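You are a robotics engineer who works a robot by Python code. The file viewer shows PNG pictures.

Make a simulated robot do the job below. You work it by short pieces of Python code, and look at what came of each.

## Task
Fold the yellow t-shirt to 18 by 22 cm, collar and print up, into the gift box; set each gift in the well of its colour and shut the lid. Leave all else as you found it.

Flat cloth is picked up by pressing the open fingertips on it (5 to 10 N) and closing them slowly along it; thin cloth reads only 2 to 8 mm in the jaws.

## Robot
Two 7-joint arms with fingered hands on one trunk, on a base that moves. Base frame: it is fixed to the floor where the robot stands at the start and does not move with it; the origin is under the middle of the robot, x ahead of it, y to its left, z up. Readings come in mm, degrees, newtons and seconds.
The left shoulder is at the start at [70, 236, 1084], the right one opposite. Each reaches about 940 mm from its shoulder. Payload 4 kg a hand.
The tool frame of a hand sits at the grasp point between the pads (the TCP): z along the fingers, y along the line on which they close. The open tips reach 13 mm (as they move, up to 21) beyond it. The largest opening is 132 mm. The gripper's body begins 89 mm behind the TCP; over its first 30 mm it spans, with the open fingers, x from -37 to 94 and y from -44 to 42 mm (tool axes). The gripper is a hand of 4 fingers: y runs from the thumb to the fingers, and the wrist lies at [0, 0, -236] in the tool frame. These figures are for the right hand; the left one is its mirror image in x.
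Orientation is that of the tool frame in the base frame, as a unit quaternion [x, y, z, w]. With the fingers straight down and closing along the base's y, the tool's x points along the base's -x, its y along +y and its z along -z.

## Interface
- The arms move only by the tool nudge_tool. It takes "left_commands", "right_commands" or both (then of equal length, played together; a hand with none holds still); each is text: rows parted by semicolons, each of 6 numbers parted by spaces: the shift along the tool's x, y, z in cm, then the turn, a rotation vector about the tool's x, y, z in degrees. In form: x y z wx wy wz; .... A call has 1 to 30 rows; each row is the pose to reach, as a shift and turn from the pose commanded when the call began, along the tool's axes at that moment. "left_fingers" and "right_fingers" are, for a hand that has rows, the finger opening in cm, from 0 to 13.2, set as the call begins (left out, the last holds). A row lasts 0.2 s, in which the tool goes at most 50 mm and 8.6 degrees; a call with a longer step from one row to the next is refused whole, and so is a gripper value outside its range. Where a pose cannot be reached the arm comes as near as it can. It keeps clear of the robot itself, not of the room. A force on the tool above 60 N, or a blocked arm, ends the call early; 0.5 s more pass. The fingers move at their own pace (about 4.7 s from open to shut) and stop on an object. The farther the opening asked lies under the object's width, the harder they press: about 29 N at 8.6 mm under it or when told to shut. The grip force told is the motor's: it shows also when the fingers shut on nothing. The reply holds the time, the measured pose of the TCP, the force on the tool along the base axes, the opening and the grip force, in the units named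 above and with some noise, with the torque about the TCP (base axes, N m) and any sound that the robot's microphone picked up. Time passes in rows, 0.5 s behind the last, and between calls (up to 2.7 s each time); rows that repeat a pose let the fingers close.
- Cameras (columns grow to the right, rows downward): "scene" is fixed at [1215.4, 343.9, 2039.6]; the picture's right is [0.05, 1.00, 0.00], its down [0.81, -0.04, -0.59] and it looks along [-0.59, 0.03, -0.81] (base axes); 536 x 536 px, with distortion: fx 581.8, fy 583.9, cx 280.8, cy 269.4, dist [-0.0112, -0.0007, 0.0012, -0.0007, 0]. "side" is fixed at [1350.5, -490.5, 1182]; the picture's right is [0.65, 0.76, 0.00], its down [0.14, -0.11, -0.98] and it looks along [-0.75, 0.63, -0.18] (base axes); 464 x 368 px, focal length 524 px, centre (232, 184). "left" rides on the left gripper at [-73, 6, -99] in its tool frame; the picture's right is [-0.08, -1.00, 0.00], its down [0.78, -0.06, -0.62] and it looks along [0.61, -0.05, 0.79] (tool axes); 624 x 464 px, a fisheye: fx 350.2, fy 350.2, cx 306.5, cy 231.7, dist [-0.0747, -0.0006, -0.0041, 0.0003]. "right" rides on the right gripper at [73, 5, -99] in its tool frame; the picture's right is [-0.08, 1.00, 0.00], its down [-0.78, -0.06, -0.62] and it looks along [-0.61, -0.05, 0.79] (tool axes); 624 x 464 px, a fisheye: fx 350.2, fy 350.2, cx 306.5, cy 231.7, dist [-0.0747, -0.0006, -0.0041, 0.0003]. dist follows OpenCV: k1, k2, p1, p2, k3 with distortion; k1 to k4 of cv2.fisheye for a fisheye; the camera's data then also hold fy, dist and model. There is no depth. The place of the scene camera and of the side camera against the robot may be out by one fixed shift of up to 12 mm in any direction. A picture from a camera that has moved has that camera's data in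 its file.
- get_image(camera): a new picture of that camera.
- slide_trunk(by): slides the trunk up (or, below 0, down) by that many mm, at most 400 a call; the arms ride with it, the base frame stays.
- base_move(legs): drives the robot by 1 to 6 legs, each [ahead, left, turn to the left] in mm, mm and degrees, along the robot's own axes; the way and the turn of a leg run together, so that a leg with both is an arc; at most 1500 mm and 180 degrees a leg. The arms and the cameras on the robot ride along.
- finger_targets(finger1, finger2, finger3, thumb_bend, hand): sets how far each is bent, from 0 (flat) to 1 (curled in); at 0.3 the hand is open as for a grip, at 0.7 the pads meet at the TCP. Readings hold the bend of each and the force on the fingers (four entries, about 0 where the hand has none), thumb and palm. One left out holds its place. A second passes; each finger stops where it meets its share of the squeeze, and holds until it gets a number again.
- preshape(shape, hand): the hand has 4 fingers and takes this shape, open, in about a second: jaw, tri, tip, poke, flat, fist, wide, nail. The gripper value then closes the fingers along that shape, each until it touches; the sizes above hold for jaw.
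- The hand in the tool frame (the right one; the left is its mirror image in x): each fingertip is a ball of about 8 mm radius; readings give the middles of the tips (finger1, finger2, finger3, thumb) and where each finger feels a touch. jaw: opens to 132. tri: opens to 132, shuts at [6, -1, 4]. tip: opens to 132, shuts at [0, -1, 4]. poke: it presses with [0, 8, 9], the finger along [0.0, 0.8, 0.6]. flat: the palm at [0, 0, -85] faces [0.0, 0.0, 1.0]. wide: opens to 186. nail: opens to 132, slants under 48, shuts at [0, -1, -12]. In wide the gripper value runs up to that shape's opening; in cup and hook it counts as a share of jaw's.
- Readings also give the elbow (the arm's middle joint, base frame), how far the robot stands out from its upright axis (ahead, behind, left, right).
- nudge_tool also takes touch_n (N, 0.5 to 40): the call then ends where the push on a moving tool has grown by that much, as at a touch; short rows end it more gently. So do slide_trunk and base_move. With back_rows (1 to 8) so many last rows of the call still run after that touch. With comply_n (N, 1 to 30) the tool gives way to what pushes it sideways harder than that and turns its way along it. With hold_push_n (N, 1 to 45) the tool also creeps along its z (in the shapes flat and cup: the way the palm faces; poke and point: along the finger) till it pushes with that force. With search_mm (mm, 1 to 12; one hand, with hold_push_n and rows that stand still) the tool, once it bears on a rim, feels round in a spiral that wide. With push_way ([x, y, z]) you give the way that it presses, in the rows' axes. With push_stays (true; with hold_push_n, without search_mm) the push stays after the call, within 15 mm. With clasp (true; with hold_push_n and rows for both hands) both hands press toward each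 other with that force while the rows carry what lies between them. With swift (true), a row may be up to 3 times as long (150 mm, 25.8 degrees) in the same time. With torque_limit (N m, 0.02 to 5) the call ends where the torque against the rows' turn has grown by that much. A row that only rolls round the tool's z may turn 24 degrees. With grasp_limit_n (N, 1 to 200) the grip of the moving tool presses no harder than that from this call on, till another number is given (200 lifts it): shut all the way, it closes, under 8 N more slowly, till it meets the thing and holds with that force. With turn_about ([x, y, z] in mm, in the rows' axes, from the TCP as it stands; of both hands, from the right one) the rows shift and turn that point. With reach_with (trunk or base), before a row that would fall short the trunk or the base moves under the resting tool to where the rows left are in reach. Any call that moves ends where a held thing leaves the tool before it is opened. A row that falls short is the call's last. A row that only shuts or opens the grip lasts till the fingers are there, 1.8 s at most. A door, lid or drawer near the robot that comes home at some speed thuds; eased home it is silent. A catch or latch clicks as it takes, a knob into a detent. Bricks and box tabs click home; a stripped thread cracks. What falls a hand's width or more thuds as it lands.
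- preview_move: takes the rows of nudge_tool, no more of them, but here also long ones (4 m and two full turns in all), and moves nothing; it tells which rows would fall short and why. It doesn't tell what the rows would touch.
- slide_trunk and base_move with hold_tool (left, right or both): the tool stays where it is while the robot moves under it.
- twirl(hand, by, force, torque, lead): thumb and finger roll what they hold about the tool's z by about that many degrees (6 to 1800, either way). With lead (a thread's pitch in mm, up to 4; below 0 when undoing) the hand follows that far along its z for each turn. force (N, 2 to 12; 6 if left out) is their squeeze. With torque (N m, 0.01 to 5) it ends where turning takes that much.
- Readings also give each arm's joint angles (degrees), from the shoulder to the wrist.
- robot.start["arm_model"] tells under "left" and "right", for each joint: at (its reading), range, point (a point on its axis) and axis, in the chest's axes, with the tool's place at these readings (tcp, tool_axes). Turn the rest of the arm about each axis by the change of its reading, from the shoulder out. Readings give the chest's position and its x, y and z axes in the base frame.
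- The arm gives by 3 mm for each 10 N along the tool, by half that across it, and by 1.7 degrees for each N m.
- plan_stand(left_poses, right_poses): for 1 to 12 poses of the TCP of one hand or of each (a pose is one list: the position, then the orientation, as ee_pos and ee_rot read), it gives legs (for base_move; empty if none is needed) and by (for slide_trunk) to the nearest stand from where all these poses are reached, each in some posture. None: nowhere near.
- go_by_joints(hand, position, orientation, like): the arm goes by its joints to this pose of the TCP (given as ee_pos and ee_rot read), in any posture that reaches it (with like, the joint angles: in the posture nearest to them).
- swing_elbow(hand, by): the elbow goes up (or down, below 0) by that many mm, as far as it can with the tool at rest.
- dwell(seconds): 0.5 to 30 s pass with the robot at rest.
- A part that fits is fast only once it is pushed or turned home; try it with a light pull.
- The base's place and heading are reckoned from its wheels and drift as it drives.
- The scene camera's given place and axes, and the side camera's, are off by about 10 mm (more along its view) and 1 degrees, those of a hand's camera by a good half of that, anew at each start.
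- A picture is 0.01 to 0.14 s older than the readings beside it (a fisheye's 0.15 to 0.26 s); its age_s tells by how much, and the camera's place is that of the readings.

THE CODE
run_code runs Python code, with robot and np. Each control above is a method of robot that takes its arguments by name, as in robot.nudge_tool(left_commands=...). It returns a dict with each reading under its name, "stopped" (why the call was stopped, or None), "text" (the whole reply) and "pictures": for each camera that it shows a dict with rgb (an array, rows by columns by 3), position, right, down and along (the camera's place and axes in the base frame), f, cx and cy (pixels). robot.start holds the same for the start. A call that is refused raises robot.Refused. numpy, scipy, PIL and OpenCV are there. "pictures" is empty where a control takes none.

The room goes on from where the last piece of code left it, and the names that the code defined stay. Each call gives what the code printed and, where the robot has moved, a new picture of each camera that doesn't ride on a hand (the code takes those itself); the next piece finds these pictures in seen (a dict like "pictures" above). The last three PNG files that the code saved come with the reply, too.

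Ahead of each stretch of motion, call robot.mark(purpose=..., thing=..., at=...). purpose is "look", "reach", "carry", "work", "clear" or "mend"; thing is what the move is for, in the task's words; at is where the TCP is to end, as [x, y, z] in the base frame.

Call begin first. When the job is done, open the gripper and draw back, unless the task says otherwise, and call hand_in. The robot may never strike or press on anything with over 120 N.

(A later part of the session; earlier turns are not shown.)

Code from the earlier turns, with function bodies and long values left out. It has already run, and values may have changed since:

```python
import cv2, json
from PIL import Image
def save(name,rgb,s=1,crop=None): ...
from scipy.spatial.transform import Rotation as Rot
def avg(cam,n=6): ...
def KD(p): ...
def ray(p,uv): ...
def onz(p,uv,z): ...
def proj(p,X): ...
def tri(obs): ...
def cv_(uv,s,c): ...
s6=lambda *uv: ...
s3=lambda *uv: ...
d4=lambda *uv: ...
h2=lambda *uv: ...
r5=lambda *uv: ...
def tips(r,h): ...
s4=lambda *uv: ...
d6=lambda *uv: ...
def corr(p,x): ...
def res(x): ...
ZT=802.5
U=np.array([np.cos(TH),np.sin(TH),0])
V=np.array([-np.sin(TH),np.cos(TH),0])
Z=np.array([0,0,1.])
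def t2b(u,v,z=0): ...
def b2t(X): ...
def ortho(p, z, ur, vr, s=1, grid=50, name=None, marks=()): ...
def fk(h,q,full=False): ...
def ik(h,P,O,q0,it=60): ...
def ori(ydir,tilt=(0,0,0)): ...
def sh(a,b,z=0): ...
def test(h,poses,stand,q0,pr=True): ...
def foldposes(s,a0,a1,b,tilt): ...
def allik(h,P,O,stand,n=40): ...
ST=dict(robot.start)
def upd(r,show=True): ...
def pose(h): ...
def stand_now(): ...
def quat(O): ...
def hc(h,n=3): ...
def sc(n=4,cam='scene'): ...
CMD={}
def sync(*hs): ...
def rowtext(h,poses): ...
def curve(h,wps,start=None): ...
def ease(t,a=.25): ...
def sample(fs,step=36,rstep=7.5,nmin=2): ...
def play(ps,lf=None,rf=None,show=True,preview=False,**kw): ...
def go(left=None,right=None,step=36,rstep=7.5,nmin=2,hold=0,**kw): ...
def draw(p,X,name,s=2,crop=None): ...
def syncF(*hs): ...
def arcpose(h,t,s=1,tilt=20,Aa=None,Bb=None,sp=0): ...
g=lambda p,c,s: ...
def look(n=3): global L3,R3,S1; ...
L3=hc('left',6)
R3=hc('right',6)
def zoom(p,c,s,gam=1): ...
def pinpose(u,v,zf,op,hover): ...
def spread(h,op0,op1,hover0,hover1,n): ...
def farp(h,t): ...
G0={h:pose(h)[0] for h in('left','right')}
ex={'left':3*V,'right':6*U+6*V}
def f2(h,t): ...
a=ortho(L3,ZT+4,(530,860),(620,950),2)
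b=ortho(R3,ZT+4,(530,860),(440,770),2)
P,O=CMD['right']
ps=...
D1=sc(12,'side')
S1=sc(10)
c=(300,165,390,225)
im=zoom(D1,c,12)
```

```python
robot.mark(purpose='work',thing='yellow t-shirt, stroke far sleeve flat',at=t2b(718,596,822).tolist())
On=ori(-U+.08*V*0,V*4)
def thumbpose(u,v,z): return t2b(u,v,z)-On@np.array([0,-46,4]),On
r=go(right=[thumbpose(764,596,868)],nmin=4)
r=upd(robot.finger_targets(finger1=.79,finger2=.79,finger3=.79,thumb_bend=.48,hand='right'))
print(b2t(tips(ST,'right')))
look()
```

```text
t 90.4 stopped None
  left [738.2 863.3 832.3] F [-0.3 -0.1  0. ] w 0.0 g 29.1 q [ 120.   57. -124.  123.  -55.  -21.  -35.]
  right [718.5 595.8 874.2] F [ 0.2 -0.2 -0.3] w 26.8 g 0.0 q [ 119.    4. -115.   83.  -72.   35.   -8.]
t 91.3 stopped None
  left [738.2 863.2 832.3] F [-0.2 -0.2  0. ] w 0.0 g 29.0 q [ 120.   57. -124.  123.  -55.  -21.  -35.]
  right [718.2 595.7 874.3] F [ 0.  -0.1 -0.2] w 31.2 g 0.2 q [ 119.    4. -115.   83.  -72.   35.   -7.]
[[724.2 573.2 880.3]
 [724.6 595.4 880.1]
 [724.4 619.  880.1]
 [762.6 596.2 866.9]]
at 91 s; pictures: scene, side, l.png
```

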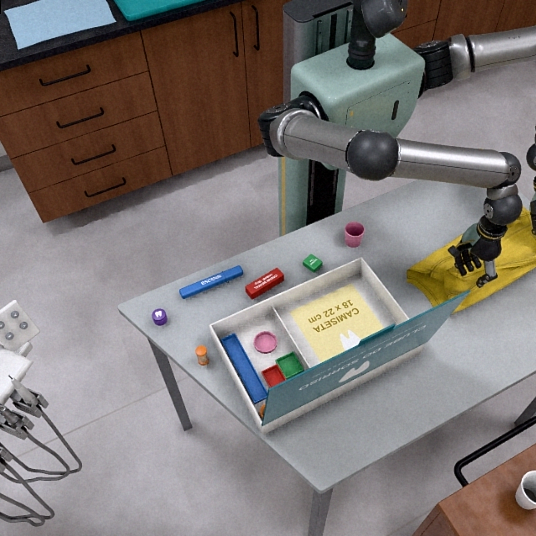

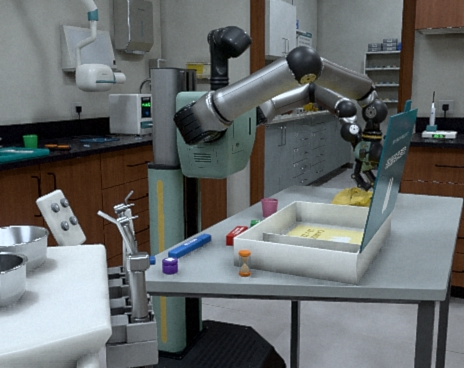

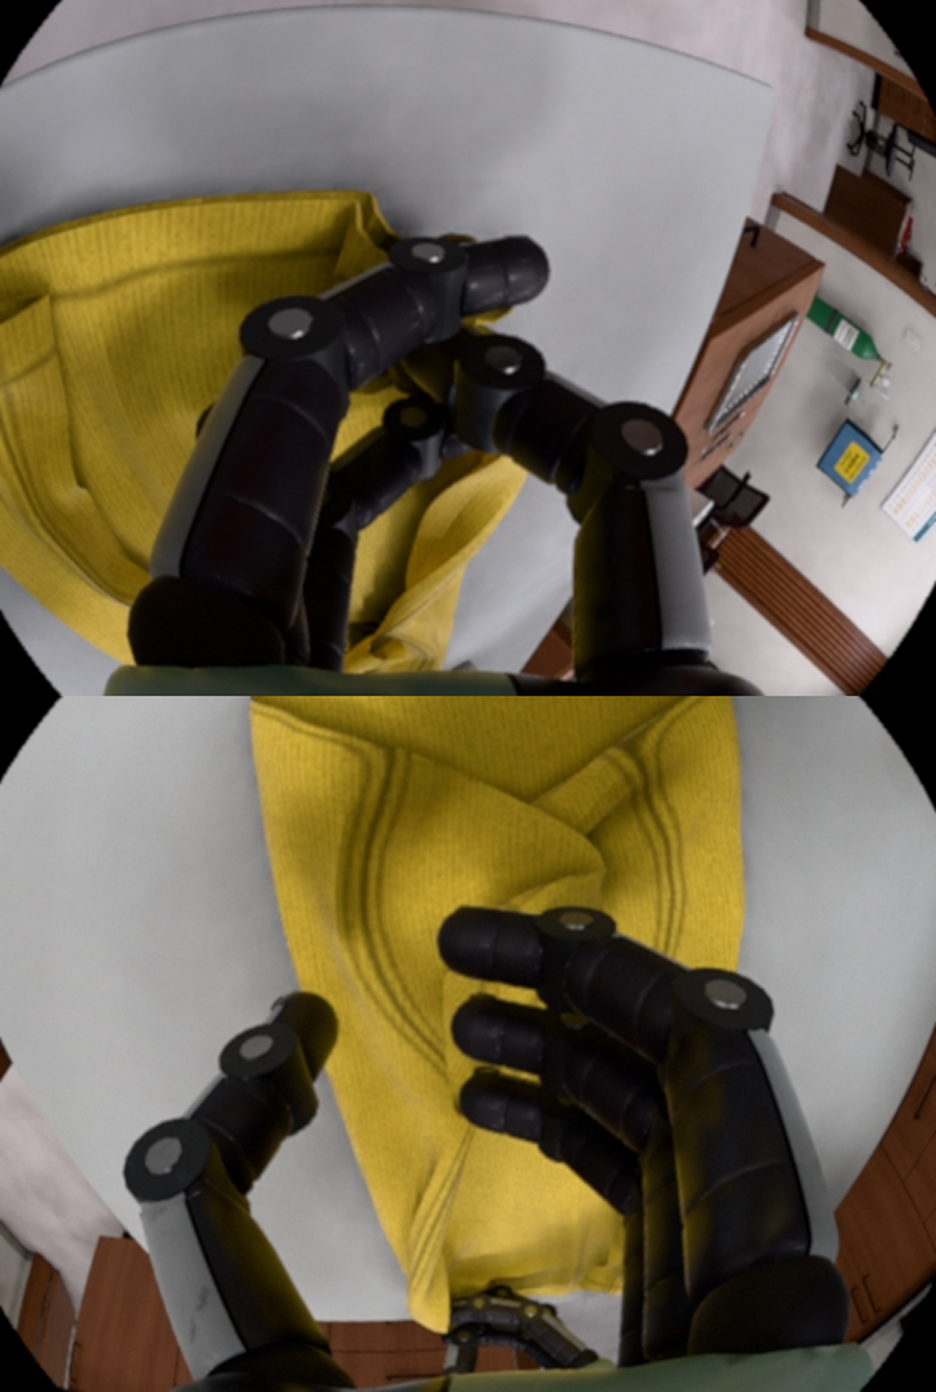

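```python
On=ori(-U,V*1.2)
r=go(right=[thumbpose(766,597,822)],step=16,nmin=4)
r=play({'right':[CMD['right']]*6},hold_push_n=7); syncF('right')
print(b2t(tips(ST,'right')))
Ra=hc('right')
r=upd(robot.finger_targets(finger1=.3,finger2=.3,finger3=.3,hand='right'))
print(b2t(tips(ST,'right')),ST['right_moment'])
look()
Image.fromarray(cv2.resize(np.vstack([Ra['rgb'],R3['rgb']]),None,fx=1.5,fy=1.5,interpolation=cv2.INTER_CUBIC)).save('l.png')
ortho(S1,ZT+4,(450,1000),(400,950),2,name='s.png')
```

```text
t 92.6 stopped None
  left [738.2 863.2 832.3] F [-0.1 -0.   0.1] w 0.0 g 29.5 q [ 120.   57. -124.  123.  -55.  -21.  -35.]
  right [719.6 596.8 825.5] F [ 0.4  0.1 -0.2] w 31.2 g 0.1 q [ 114.    5. -116.   86.  -68.   27.   -4.]
t 94.1 stopped None
  left [737.9 863.2 832.5] F [-0.2 -0.1  0.2] w 0.0 g 29.2 q [ 120.   57. -124.  123.  -55.  -21.  -35.]
  right [720.2 596.5 816.5] F [-0.2  0.5  7.4] w 31.2 g 0.0 q [ 113.    5. -116.   87.  -67.   26.   -4.]
[[727.4 574.  823.4]
 [727.5 595.6 823.8]
 [726.4 620.  823.7]
 [765.2 596.5 812.7]]
t 95.4 stopped None
  left [737.9 863.  832.5] F [-0.3 -0.6  0. ] w 0.0 g 29.3 q [ 120.   57. -124.  123.  -55.  -21.  -35.]
  right [721.1 596.6 819. ] F [ 3.8  0.8 12.5] w 70.8 g 0.1 q [ 114.    5. -116.   86.  -68.   27.   -4.]
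[[685.1 573.6 813. ]
 [689.5 596.6 814.2]
 [688.8 619.3 813.6]
 [766.  596.9 813.8]] [-0.15, 0.47, -0.04]
at 96 s; pictures: scene, side, l.png, s.png
```

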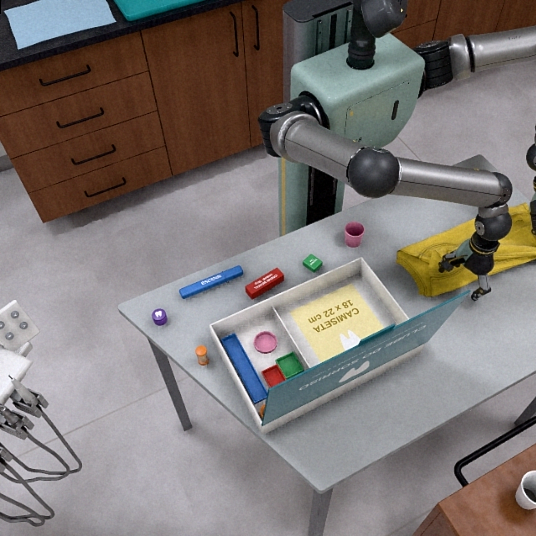

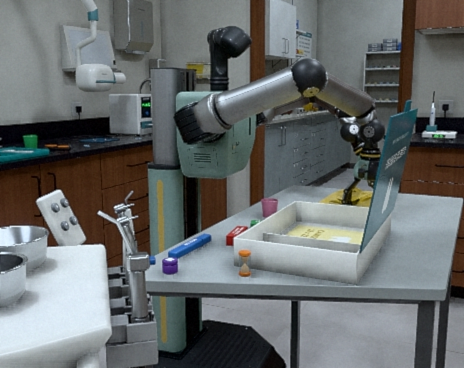

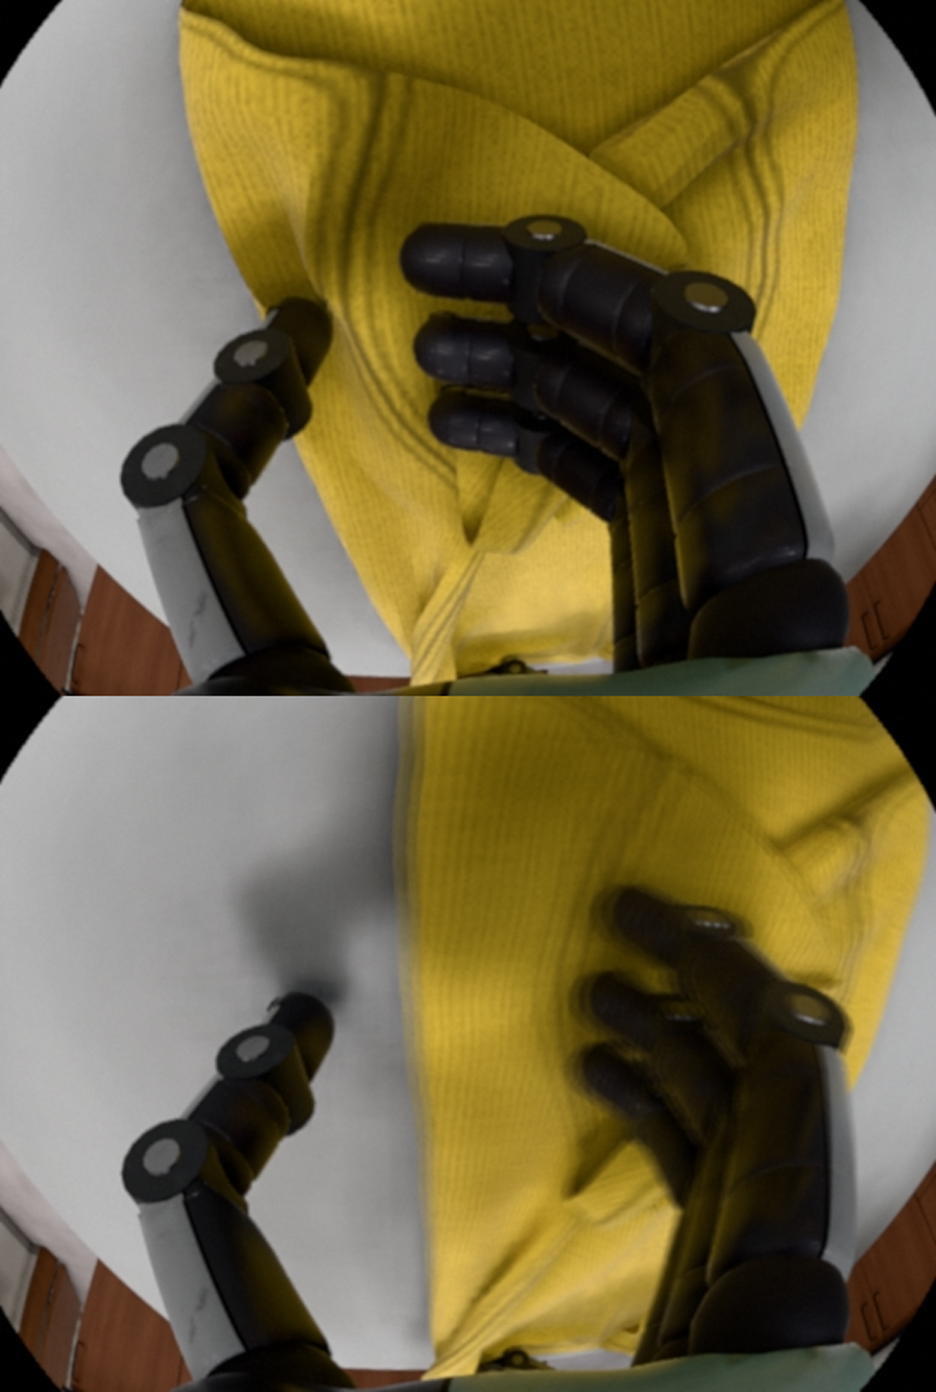

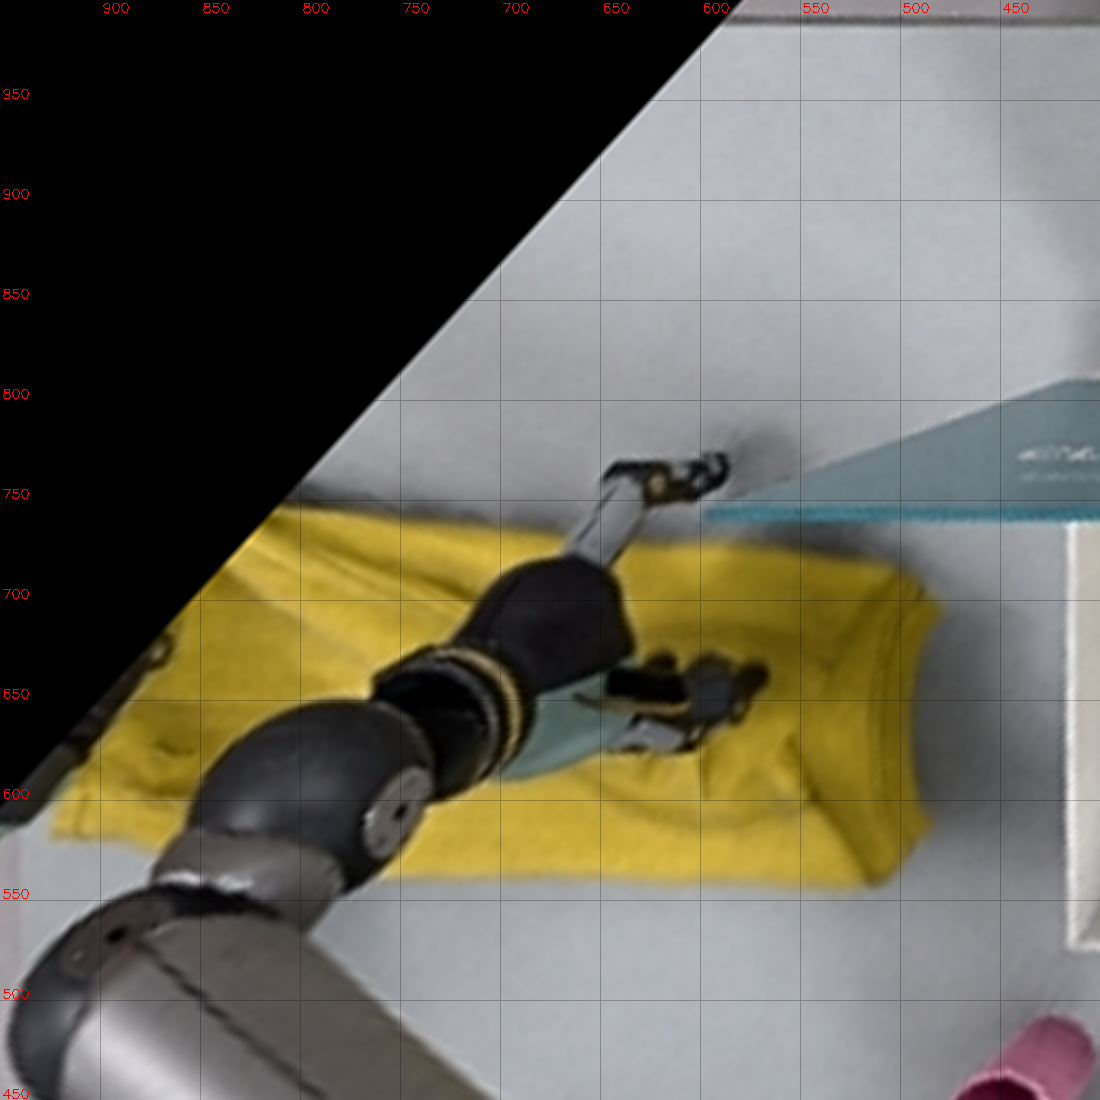

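```python
r=upd(robot.dwell(seconds=0.5)); print(b2t(tips(ST,'right')),ST['right_bend'])
look()
ortho(S1,ZT+4,(430,850),(400,950),2,name='s.png')
```

```text
t 97.8 stopped None
  left [737.9 862.8 832.5] F [-1.3 -2.3  0. ] w 0.0 g 29.6 q [ 120.   57. -124.  123.  -55.  -21.  -35.]
  right [720.  597.4 815.3] F [2.4 1.9 4. ] w 100.0 g 0.2 q [ 113.    5. -116.   86.  -68.   26.   -4.]
[[645.8 575.3 813. ]
 [645.9 597.3 812.7]
 [646.9 620.5 811.9]
 [759.6 597.3 813.7]] [0.3, 0.3, 0.31, 0.46]
at 98 s; pictures: scene, side, l.png, s.png
```

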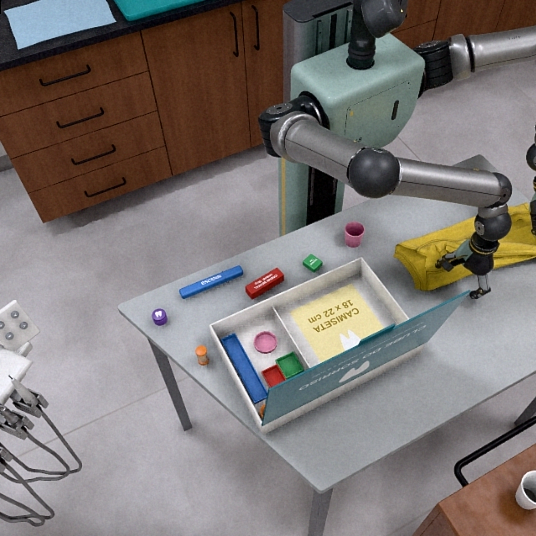

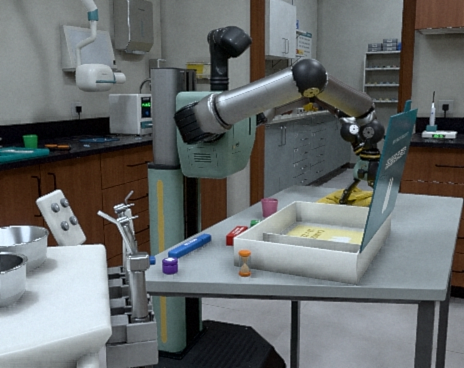

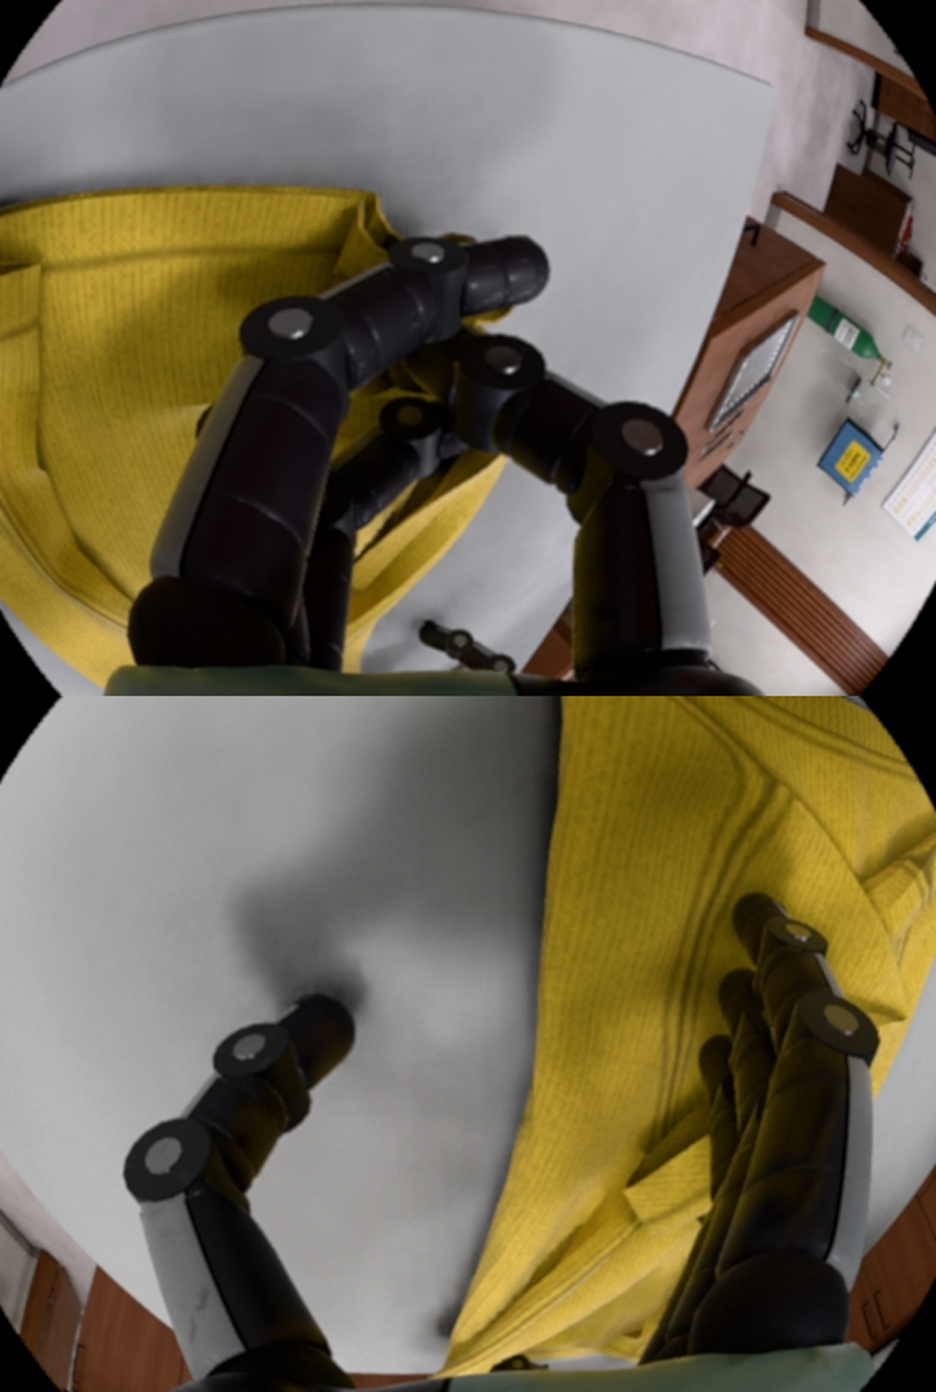

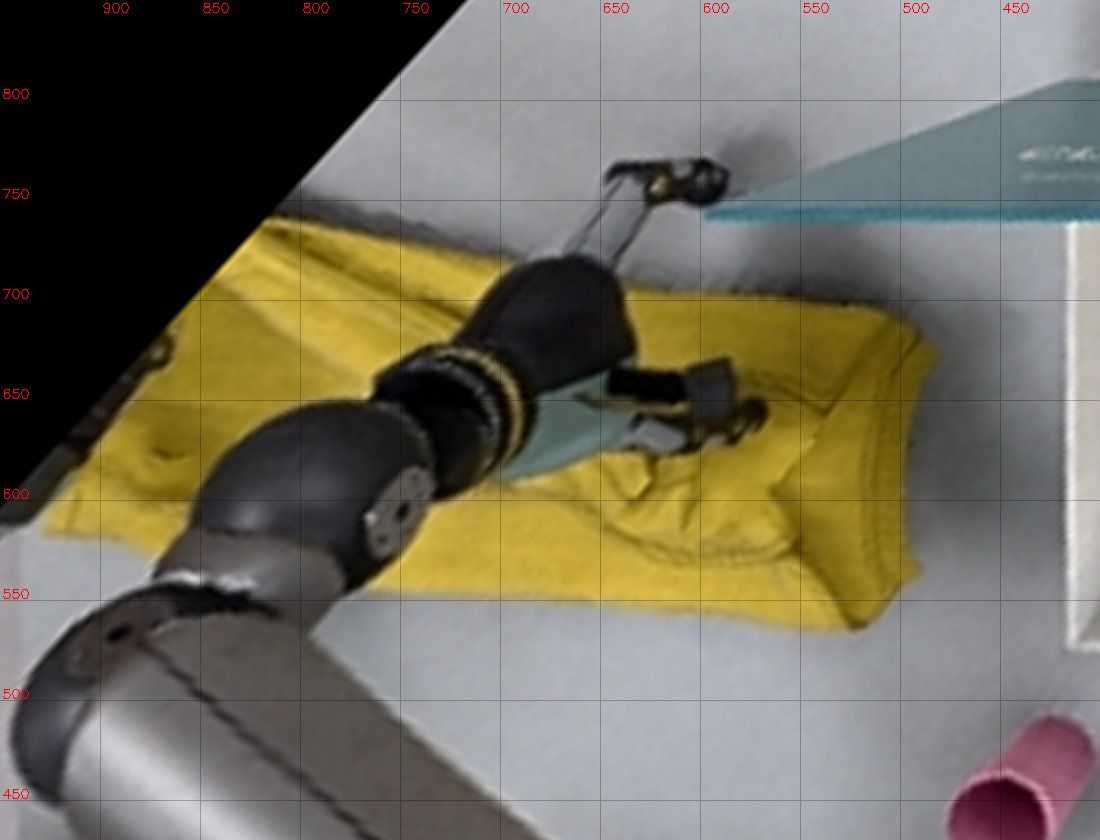

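```python
syncF()
robot.mark(purpose='reach',thing='yellow t-shirt, near hem corner',at=t2b(600,885,818).tolist())
PL,OL=CMD['left']
mv=dict(right=[t2b(719,598,850),(t2b(680,680,900),ori(-U+.6*V)),(t2b(600,850,885),ori(V+.1*U))],left=[(t2b(738,860,829),ori(-U,-V*18)),(t2b(738,858,826),ori(-U))])
go(**mv,preview=True)
st=stand_now()
test('right',[(t2b(600,850,885),ori(V+.1*U)),(t2b(600,890,817),ori(V+.1*U)),(t2b(590,700,1000),ori(V+.1*U,U*10)),(t2b(560,520,830),ori(V+.1*U,U*25))],st,ST['right_joint angles'])
test('left',[(t2b(738,858,826),ori(-U)),(t2b(715,700,1000),ori(-U,U*10)),(t2b(685,540,835),ori(-U,U*25))],st,ST['left_joint angles']);
```

```text
right hand would fall short: row 13, 14, 15, 16, 17, 18, 19 (row 13: the arm would meet the other arm; short by 16.0 mm and 6.0 degrees; no clear posture reaches the last pose from here; it does with the base 71.0 mm ahead and 71.0 to the left; with reach_with the robot looks for a place from which the rows are in reach)
left fingertips at the last pose, as now bent (base frame): [[307.0, 1115.0, 828.0], [291.0, 1082.0, 818.0], [324.0, 1072.0, 827.0], [303.0, 1088.0, 828.0]]
right fingertips at the last pose, as now bent (base frame): [[136.0, 1084.0, 876.0], [158.0, 1092.0, 876.0], [180.0, 1099.0, 876.0], [196.0, 985.0, 881.0]]
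   right [600. 850. 885.] [ 117.  -22. -102.   65.  -71.   30.  106.] 49.5 elbow [ 542.  495. 1220.]
   right [600. 890. 817.] [ 94. -22. -85.  54. -83.   2.  92.] 83.6 elbow [ 572.  499. 1107.]
   right [ 590.  700. 1000.] [122.   2. -86.  94. -81.  30. 109.] 0.2 elbow [ 570.  358. 1270.]
   right [560. 520. 830.] [ 81.  45. -72. 138. -77.   1. 104.] 0.1 elbow [ 563.  112. 1053.]
   left [738. 858. 826.] [ 118.   35. -127.   91.  -70.   23.  -43.] 0.0 elbow [ 487.  984. 1210.]
   left [ 715.  700. 1000.] [ 140.    6. -128.   87.  -76.   47.  -29.] 0.0 elbow [ 469.  816. 1339.]
   left [685. 540. 835.] [ 118.  -22. -122.   72.  -83.   35.  -13.] 9.3 elbow [ 530.  653. 1218.]
at 98 s; pictures: scene, side
```

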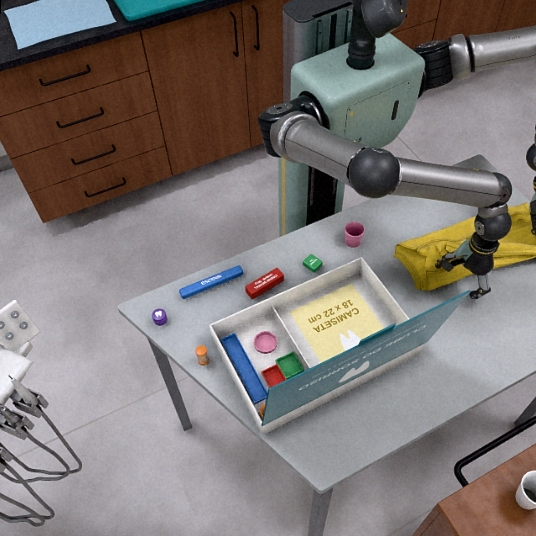

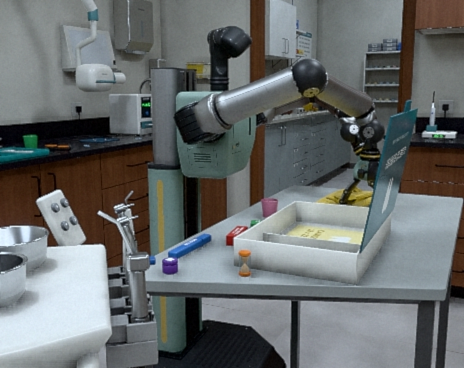

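```python
syncF()
C0=t2b(636,705,0); C1=t2b(672,630,0); ANG=-83
def rigid(P,O,t):
    R=Rot.from_euler('z',ANG*t,degrees=True).as_matrix(); return C0+(C1-C0)*t+R@(P-C0),R@O
SL=(t2b(738,856,820),ori(-U)); SR=(CMD['right'][0],ori(-U,V*1.5))
ps=sample({'left':lambda t:rigid(*SL,t),'right':lambda t:rigid(*SR,t)},step=22,rstep=6)
print(len(ps['left']),b2t(ps['left'][-1][0]),b2t(ps['right'][-1][0]))
play(ps,preview=True)
test('left',ps['left'][::5]+ps['left'][-1:],st,ST['left_joint angles']);test('right',ps['right'][::5]+ps['right'][-1:],st,ST['right_joint angles'])
print('hem fold')
test('left',[(t2b(865,690,816),ori(-U)),(t2b(680,690,1000),ori(-U,-V*8)),(t2b(490,690,835),ori(-U,-V*10))],st,ST['left_joint angles'])
test('right',[(t2b(865,565,816),ori(-U)),(t2b(680,565,1000),ori(-U,-V*8)),(t2b(490,565,835),ori(-U,-V*10))],st,ST['right_joint angles']);
```

```text
22 [834.3 547.2 820. ] [575.1 533.8 814.1]
every row is in reach
left fingertips at the last pose, as now bent (base frame): [[551.0, 852.0, 823.0], [517.0, 864.0, 813.0], [511.0, 829.0, 822.0], [524.0, 853.0, 823.0]]
right fingertips at the last pose, as now bent (base frame): [[237.0, 776.0, 808.0], [257.0, 788.0, 809.0], [277.0, 800.0, 808.0], [317.0, 693.0, 810.0]]
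   left [739. 855. 820.] [ 117.   35. -127.   90.  -70.   22.  -43.] 0.0 elbow [ 490.  982. 1207.]
   left [783. 806. 820.] [ 115.   24. -127.   79.  -68.   27.  -58.] 0.0 elbow [ 527.  925. 1206.]
   left [830. 713. 820.] [ 112.    6. -130.   63.  -66.   36.  -80.] 0.0 elbow [ 562.  824. 1195.]
   left [844. 611. 820.] [ 109.  -10. -134.   48.  -64.   45. -101.] 0.0 elbow [ 567.  728. 1175.]
   left [835. 549. 820.] [ 108.  -19. -137.   43.  -63.   50. -112.] 0.1 elbow [ 558.  680. 1166.]
   left [834. 547. 820.] [ 108.  -19. -136.   42.  -63.   50. -113.] 0.0 elbow [ 558.  678. 1165.]
   right [719. 596. 814.] [ 113.    4. -117.   86.  -67.   26.   -3.] 0.0 elbow [ 603.  345. 1208.]
   right [693. 563. 814.] [ 113.   12. -114.   97.  -68.   22.   16.] 0.0 elbow [ 605.  301. 1209.]
   right [645. 531. 814.] [ 113.   19. -111.  111.  -69.   17.   48.] 0.0 elbow [ 600.  255. 1207.]
   right [599. 525. 814.] [ 113.   21. -108.  121.  -70.   14.   81.] 0.0 elbow [ 598.  243. 1206.]
   right [576. 533. 814.] [ 113.   20. -106.  125.  -70.   13.  102.] 0.0 elbow [ 600.  252. 1208.]
   right [575. 534. 814.] [ 114.   19. -107.  125.  -69.   13.  103.] 0.0 elbow [ 598.  254. 1211.]
hem fold
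   left [865. 690. 816.] [ 106.   -5. -133.   41.  -70.   43.  -48.] 0.1 elbow [ 575.  762. 1157.]
   left [ 680.  690. 1000.] [ 137.   24. -113.  106.  -74.   33.  -16.] 0.1 elbow [ 452.  918. 1319.]
   left [490. 690. 835.] [109.  30. -94. 143. -83.   9.  21.] 34.2 elbow [ 519.  952. 1189.]
   right [865. 565. 816.] [ 106.   -9. -134.   42.  -68.   45.  -31.] 0.2 elbow [ 602.  419. 1160.]
   right [ 680.  565. 1000.] [ 137.   12. -110.  100.  -73.   36.    3.] 0.1 elbow [ 524.  292. 1331.]
   right [490. 565. 835.] [ 122.    3. -100.  138.  -68.   10.   49.] 0.0 elbow [ 573.  349. 1267.]
at 98 s; pictures: scene, side
```

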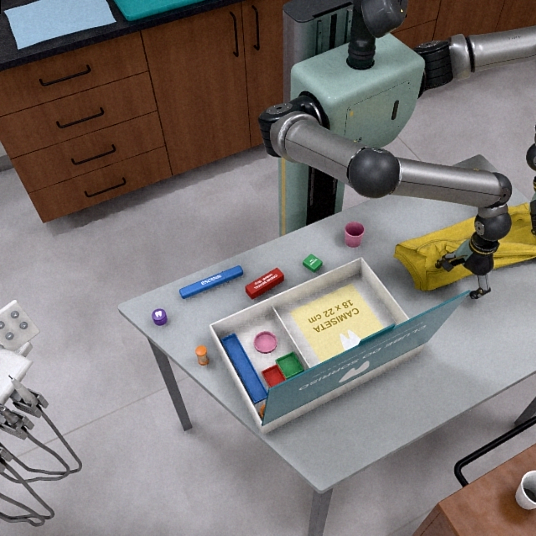

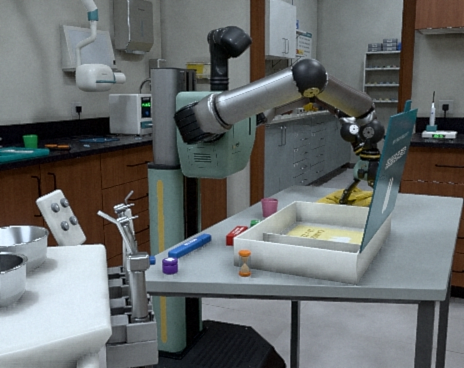

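```python
robot.mark(purpose='work',thing='yellow t-shirt, turn strip for the last fold',at=t2b(830,547,817).tolist())
SR=(CMD['right'][0]+2.8*Z,ori(-U,-V*1))
r=go(left=[(t2b(738,859,828),ori(-U,-V*16)),SL],right=[SR],nmin=6)
C1=t2b(668,630,0)
ps=sample({'left':lambda t:rigid(*SL,t),'right':lambda t:rigid(*SR,t)},step=22,rstep=6)
r=play(ps,hold_push_n=4); syncF()
look()
ortho(S1,ZT+4,(380,1000),(400,950),1.8,name='s.png')
```

```text
t 99.7 stopped None
  left [737.9 855.4 820.8] F [-0.2 -0.7  0.3] w 0.0 g 28.9 q [ 117.   36. -124.   91.  -72.   21.  -42.]
  right [719.7 597.3 818.8] F [1.8 1.1 5.3] w 100.0 g 0.1 q [ 114.    5. -116.   88.  -68.   23.   -2.]
t 104.4 stopped None
  left [832.4 545.6 820.1] F [-0.2  1.3  4.3] w 0.0 g 29.1 q [ 111.  -19. -140.   47.  -56.   51. -105.]
  right [571.2 530.6 820.2] F [ 1.4 -1.3  4.9] w 100.0 g 0.2 q [ 109.   20. -100.  125.  -78.   12.  103.]
at 104 s; pictures: scene, side, l.png, s.png
```

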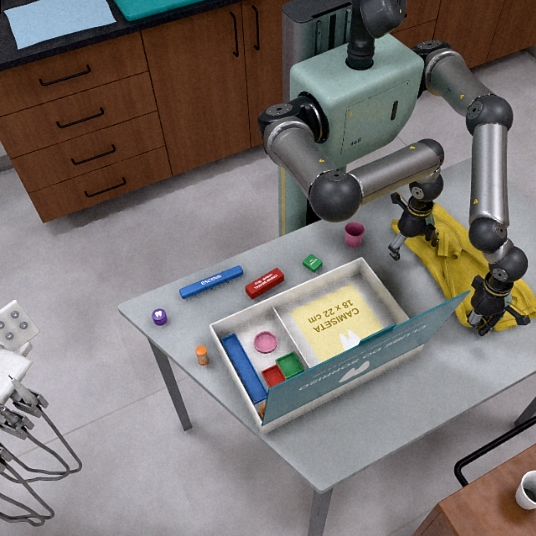

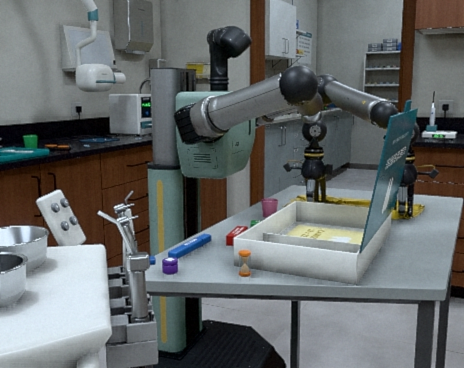

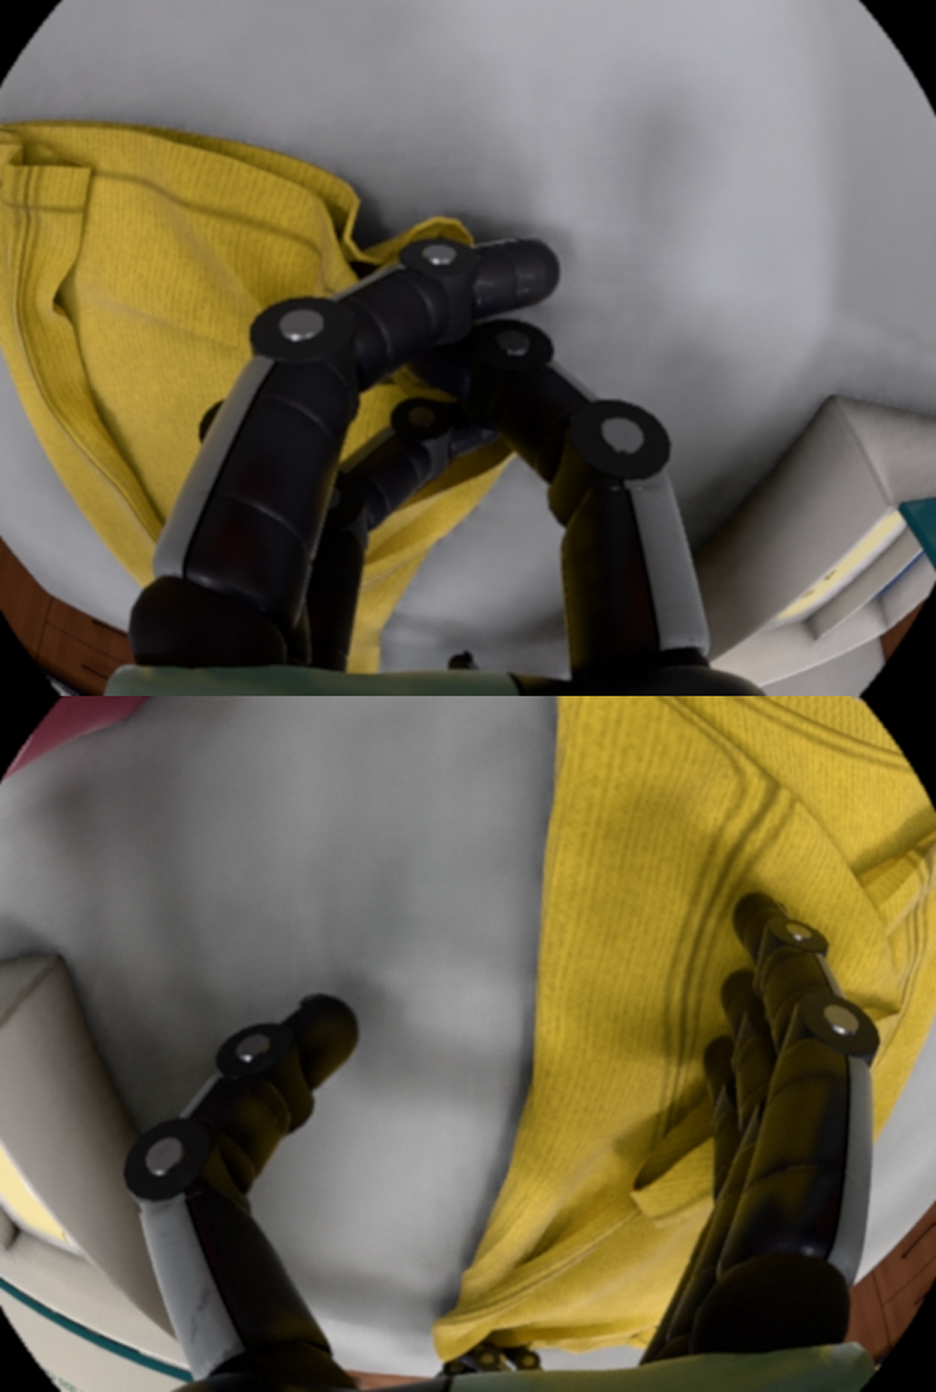

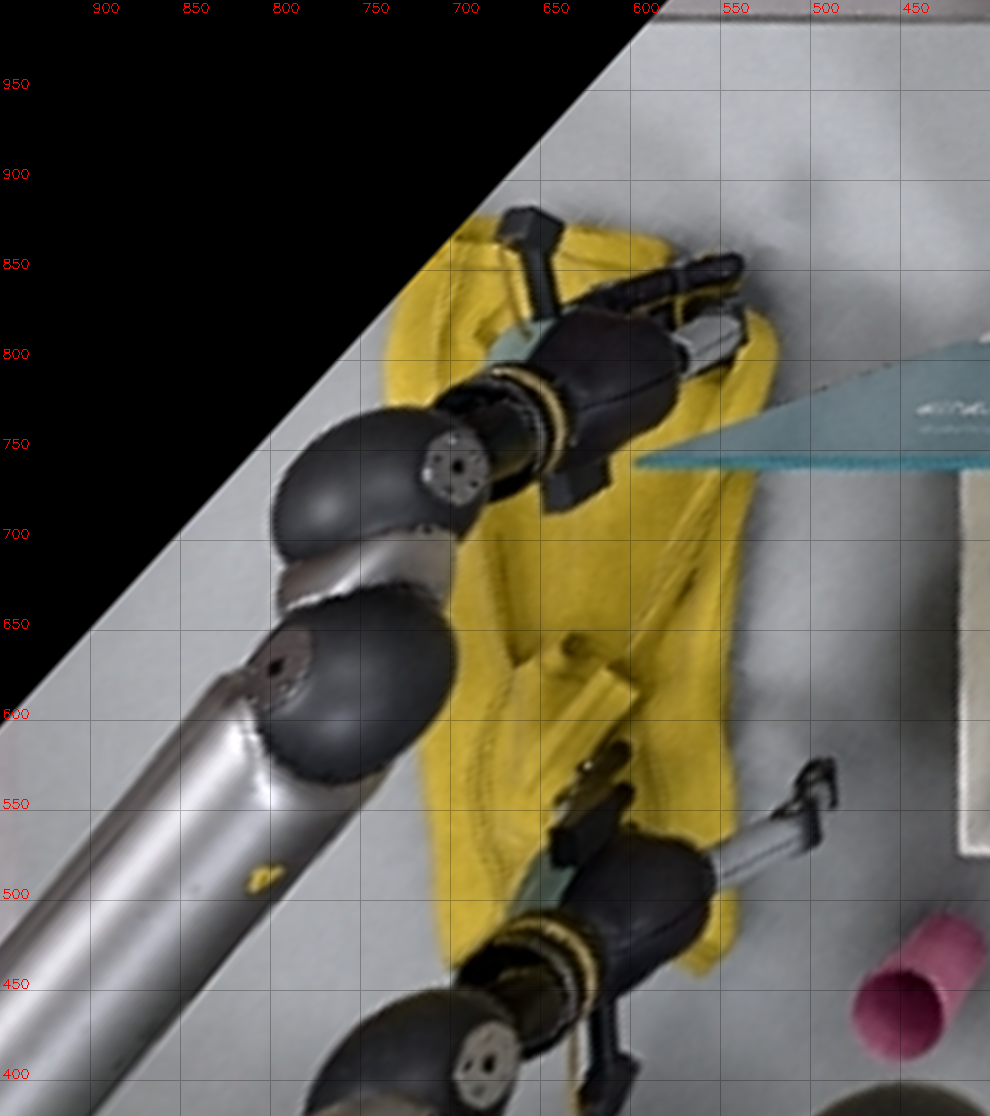

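```python
for h in('left','right'): print(h,b2t(tips(ST,h)),proj(S1,tips(ST,h)))
PL,OL=CMD['left']; PL=pose('left')[0]
robot.mark(purpose='work',thing='yellow t-shirt, fold hem corner in',at=(PL+40*V+8*Z).tolist())
def tl(d): return Rot.from_rotvec(-U*np.radians(d)).as_matrix()@OL
r=go(left=[(PL+4*V+20*Z,tl(3)),(PL+20*V+34*Z,tl(8)),(PL+42*V+26*Z,tl(12)),(PL+42*V+10*Z,tl(10))],step=12)
look()
ortho(S1,ZT+4,(380,1000),(400,950),1.8,name='s.png')
```

```text
left [[856.8 534.9 821.7]
 [829.3 565.9 811. ]
 [811.7 532.1 820.6]
 [831.6 552.1 821.2]] [[481.  332.6]
 [482.4 320.7]
 [467.7 318.7]
 [479.7 321.5]]
right [[540.  601.3 814.1]
 [562.  604.8 814.3]
 [584.5 606.9 813.9]
 [576.1 491.3 820.5]] [[422.8 232.3]
 [428.8 237.5]
 [434.6 243.1]
 [397.  255.9]]
t 107.2 stopped None
  left [831.9 589.  829.2] F [-0.2 -0.2  0.2] w 0.0 g 28.5 q [ 113.   -1. -130.   62.  -52.   43. -106.]
  right [571.1 531.2 820.1] F [-0.  -1.   4.6] w 100.0 g 0.1 q [ 109.   20. -100.  125.  -78.   12.  103.]
at 107 s; pictures: scene, side, l.png, s.png
```

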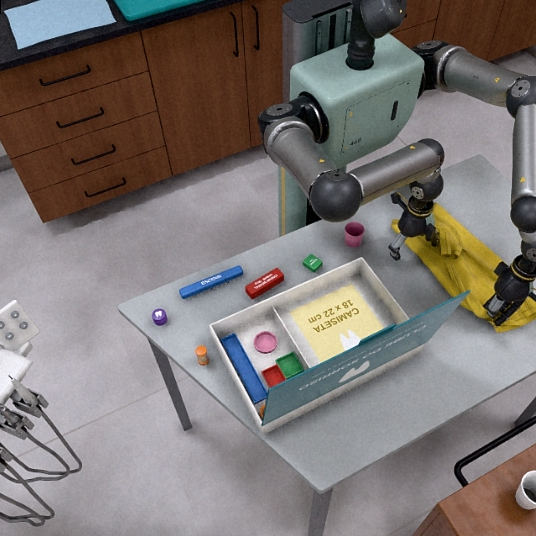

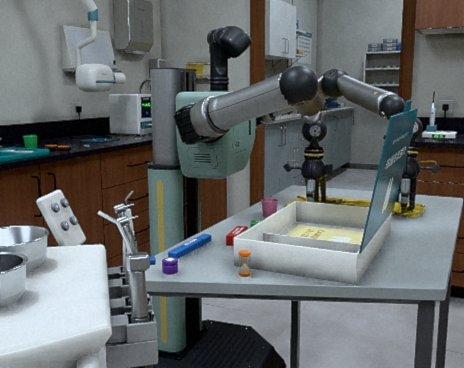

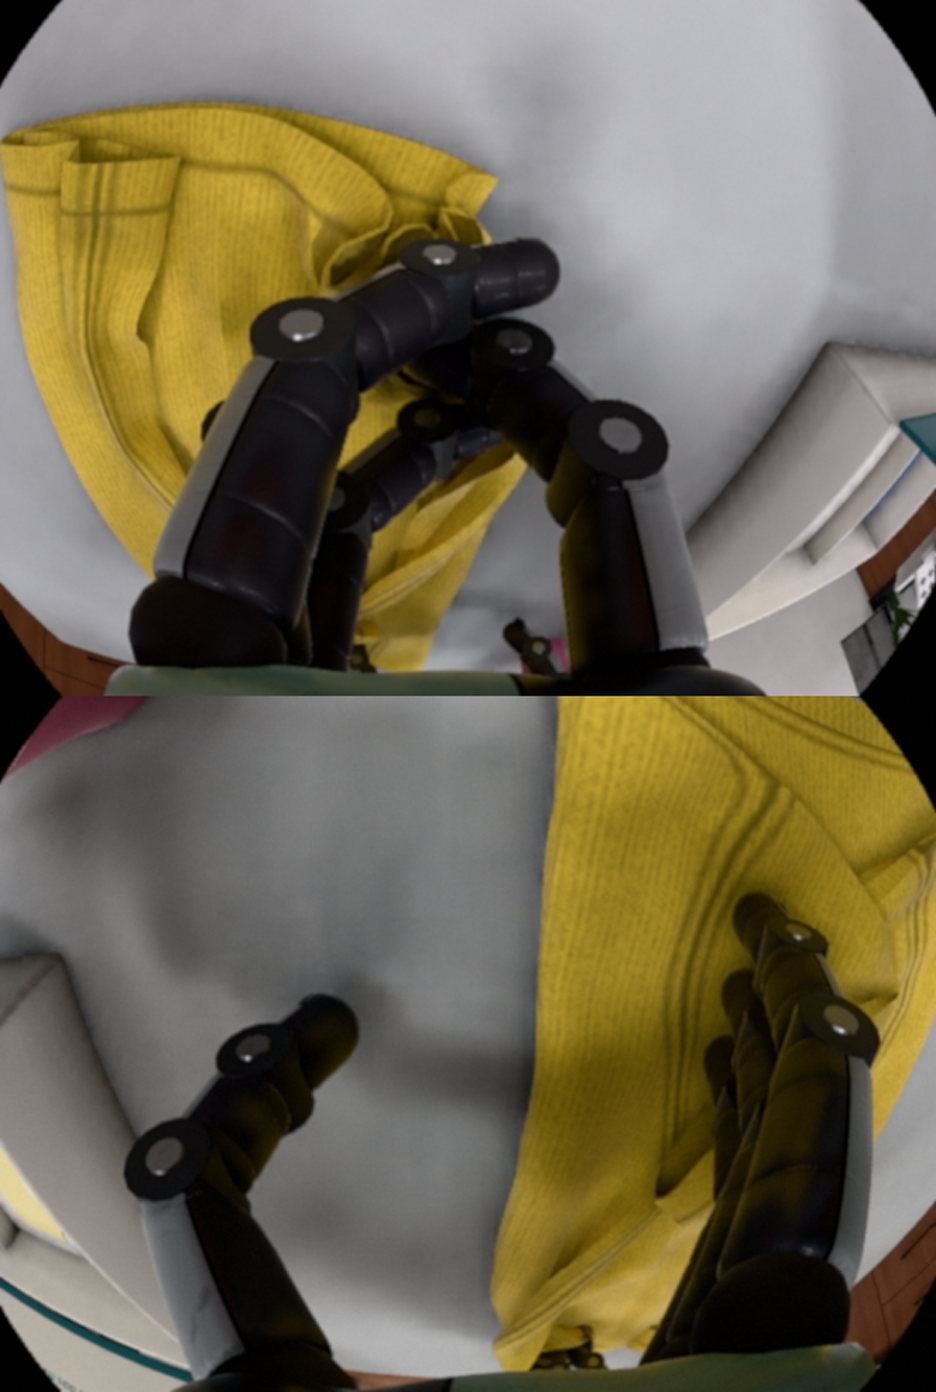

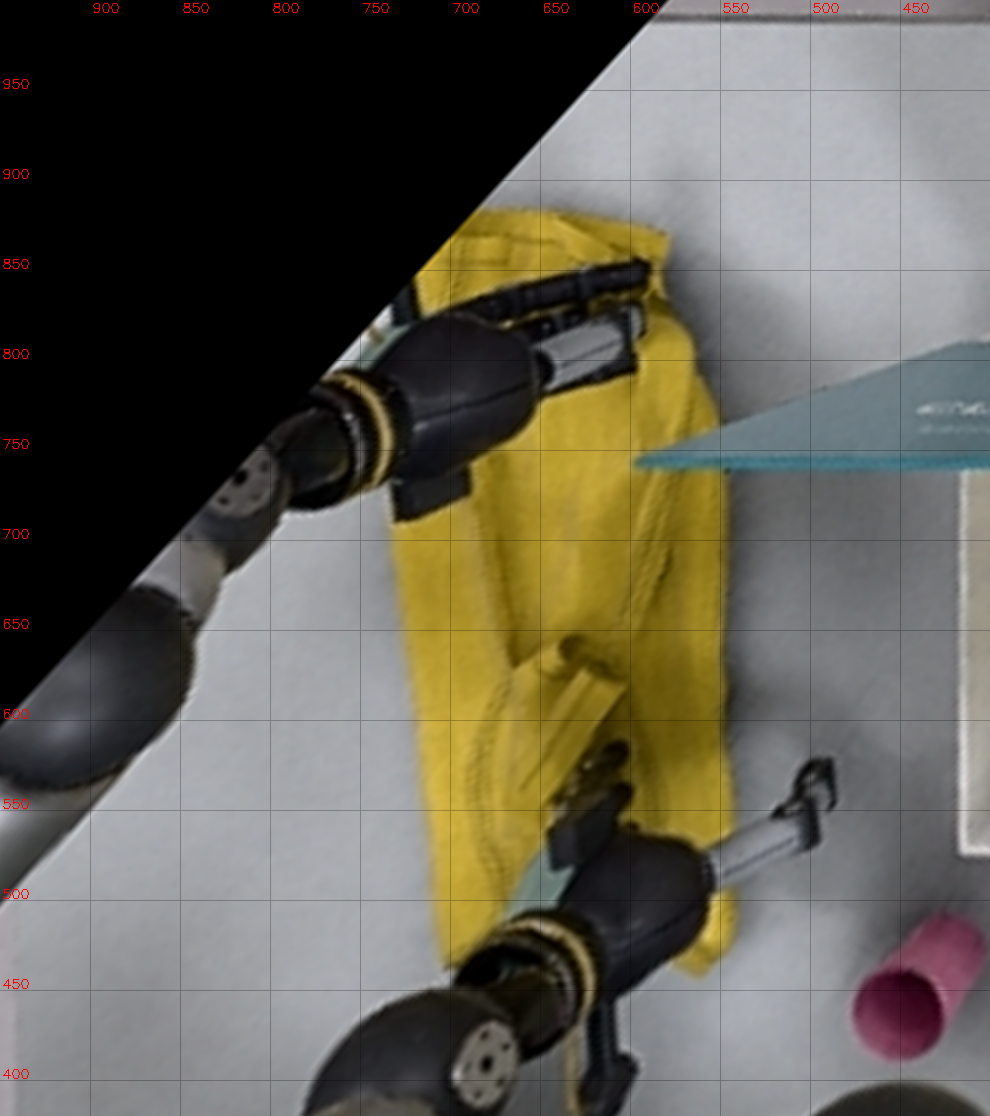

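```python
syncF(); PL,OL=CMD['left']; PR,OR=CMD['right']
robot.mark(purpose='clear',thing='yellow t-shirt, hem corner',at=(PL+18*V+35*Z).tolist())
def tl(d): return Rot.from_rotvec(U*np.radians(d)).as_matrix()@OL
r=play({'left':[(PL+x*V+z*Z,tl(t)) for x,z,t in[(1,0,1),(3,0,3),(6,0,5),(9,1,7),(12,2,9),(15,4,10),(17,12,10),(20,30,10)]],
        'right':[(PR+z*Z,OR) for z in(0,0,0,0,3,12,28,48)]},lf=34)
mv=dict(left=[(t2b(838,650,900),ori(V-U)),(t2b(842,705,900),ori(-U))],right=[(t2b(690,545,915),ori(V-U)),(t2b(838,572,900),ori(-U))])
go(**mv,preview=True)
```

```text
t 109.9 stopped None
  left [831.2 608.9 859.7] F [-0.1 -0.   0.1] w 35.6 g 0.1 q [ 115.   -8. -131.   55.  -66.   45. -115.]
  right [570.8 532.8 866.7] F [ 0.1 -0.  -0.1] w 100.0 g 0.2 q [ 123.   18. -105.  125.  -70.   22.  105.]
right hand would fall short: row 12, 13, 14, 15 (row 12: the arm would meet the other arm; short by 18.0 mm and 5.0 degrees; the last pose is in reach with the trunk moved by 350.0 mm; with reach_with the robot looks for a place from which the rows are in reach)
left fingertips at the last pose, as now bent (base frame): [[432.0, 1005.0, 895.0], [442.0, 984.0, 895.0], [452.0, 963.0, 895.0], [489.0, 1006.0, 897.0]]
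right fingertips at the last pose, as now bent (base frame): [[459.0, 823.0, 894.0], [450.0, 843.0, 894.0], [440.0, 864.0, 894.0], [552.0, 891.0, 898.0]]
at 110 s; pictures: scene, side
```

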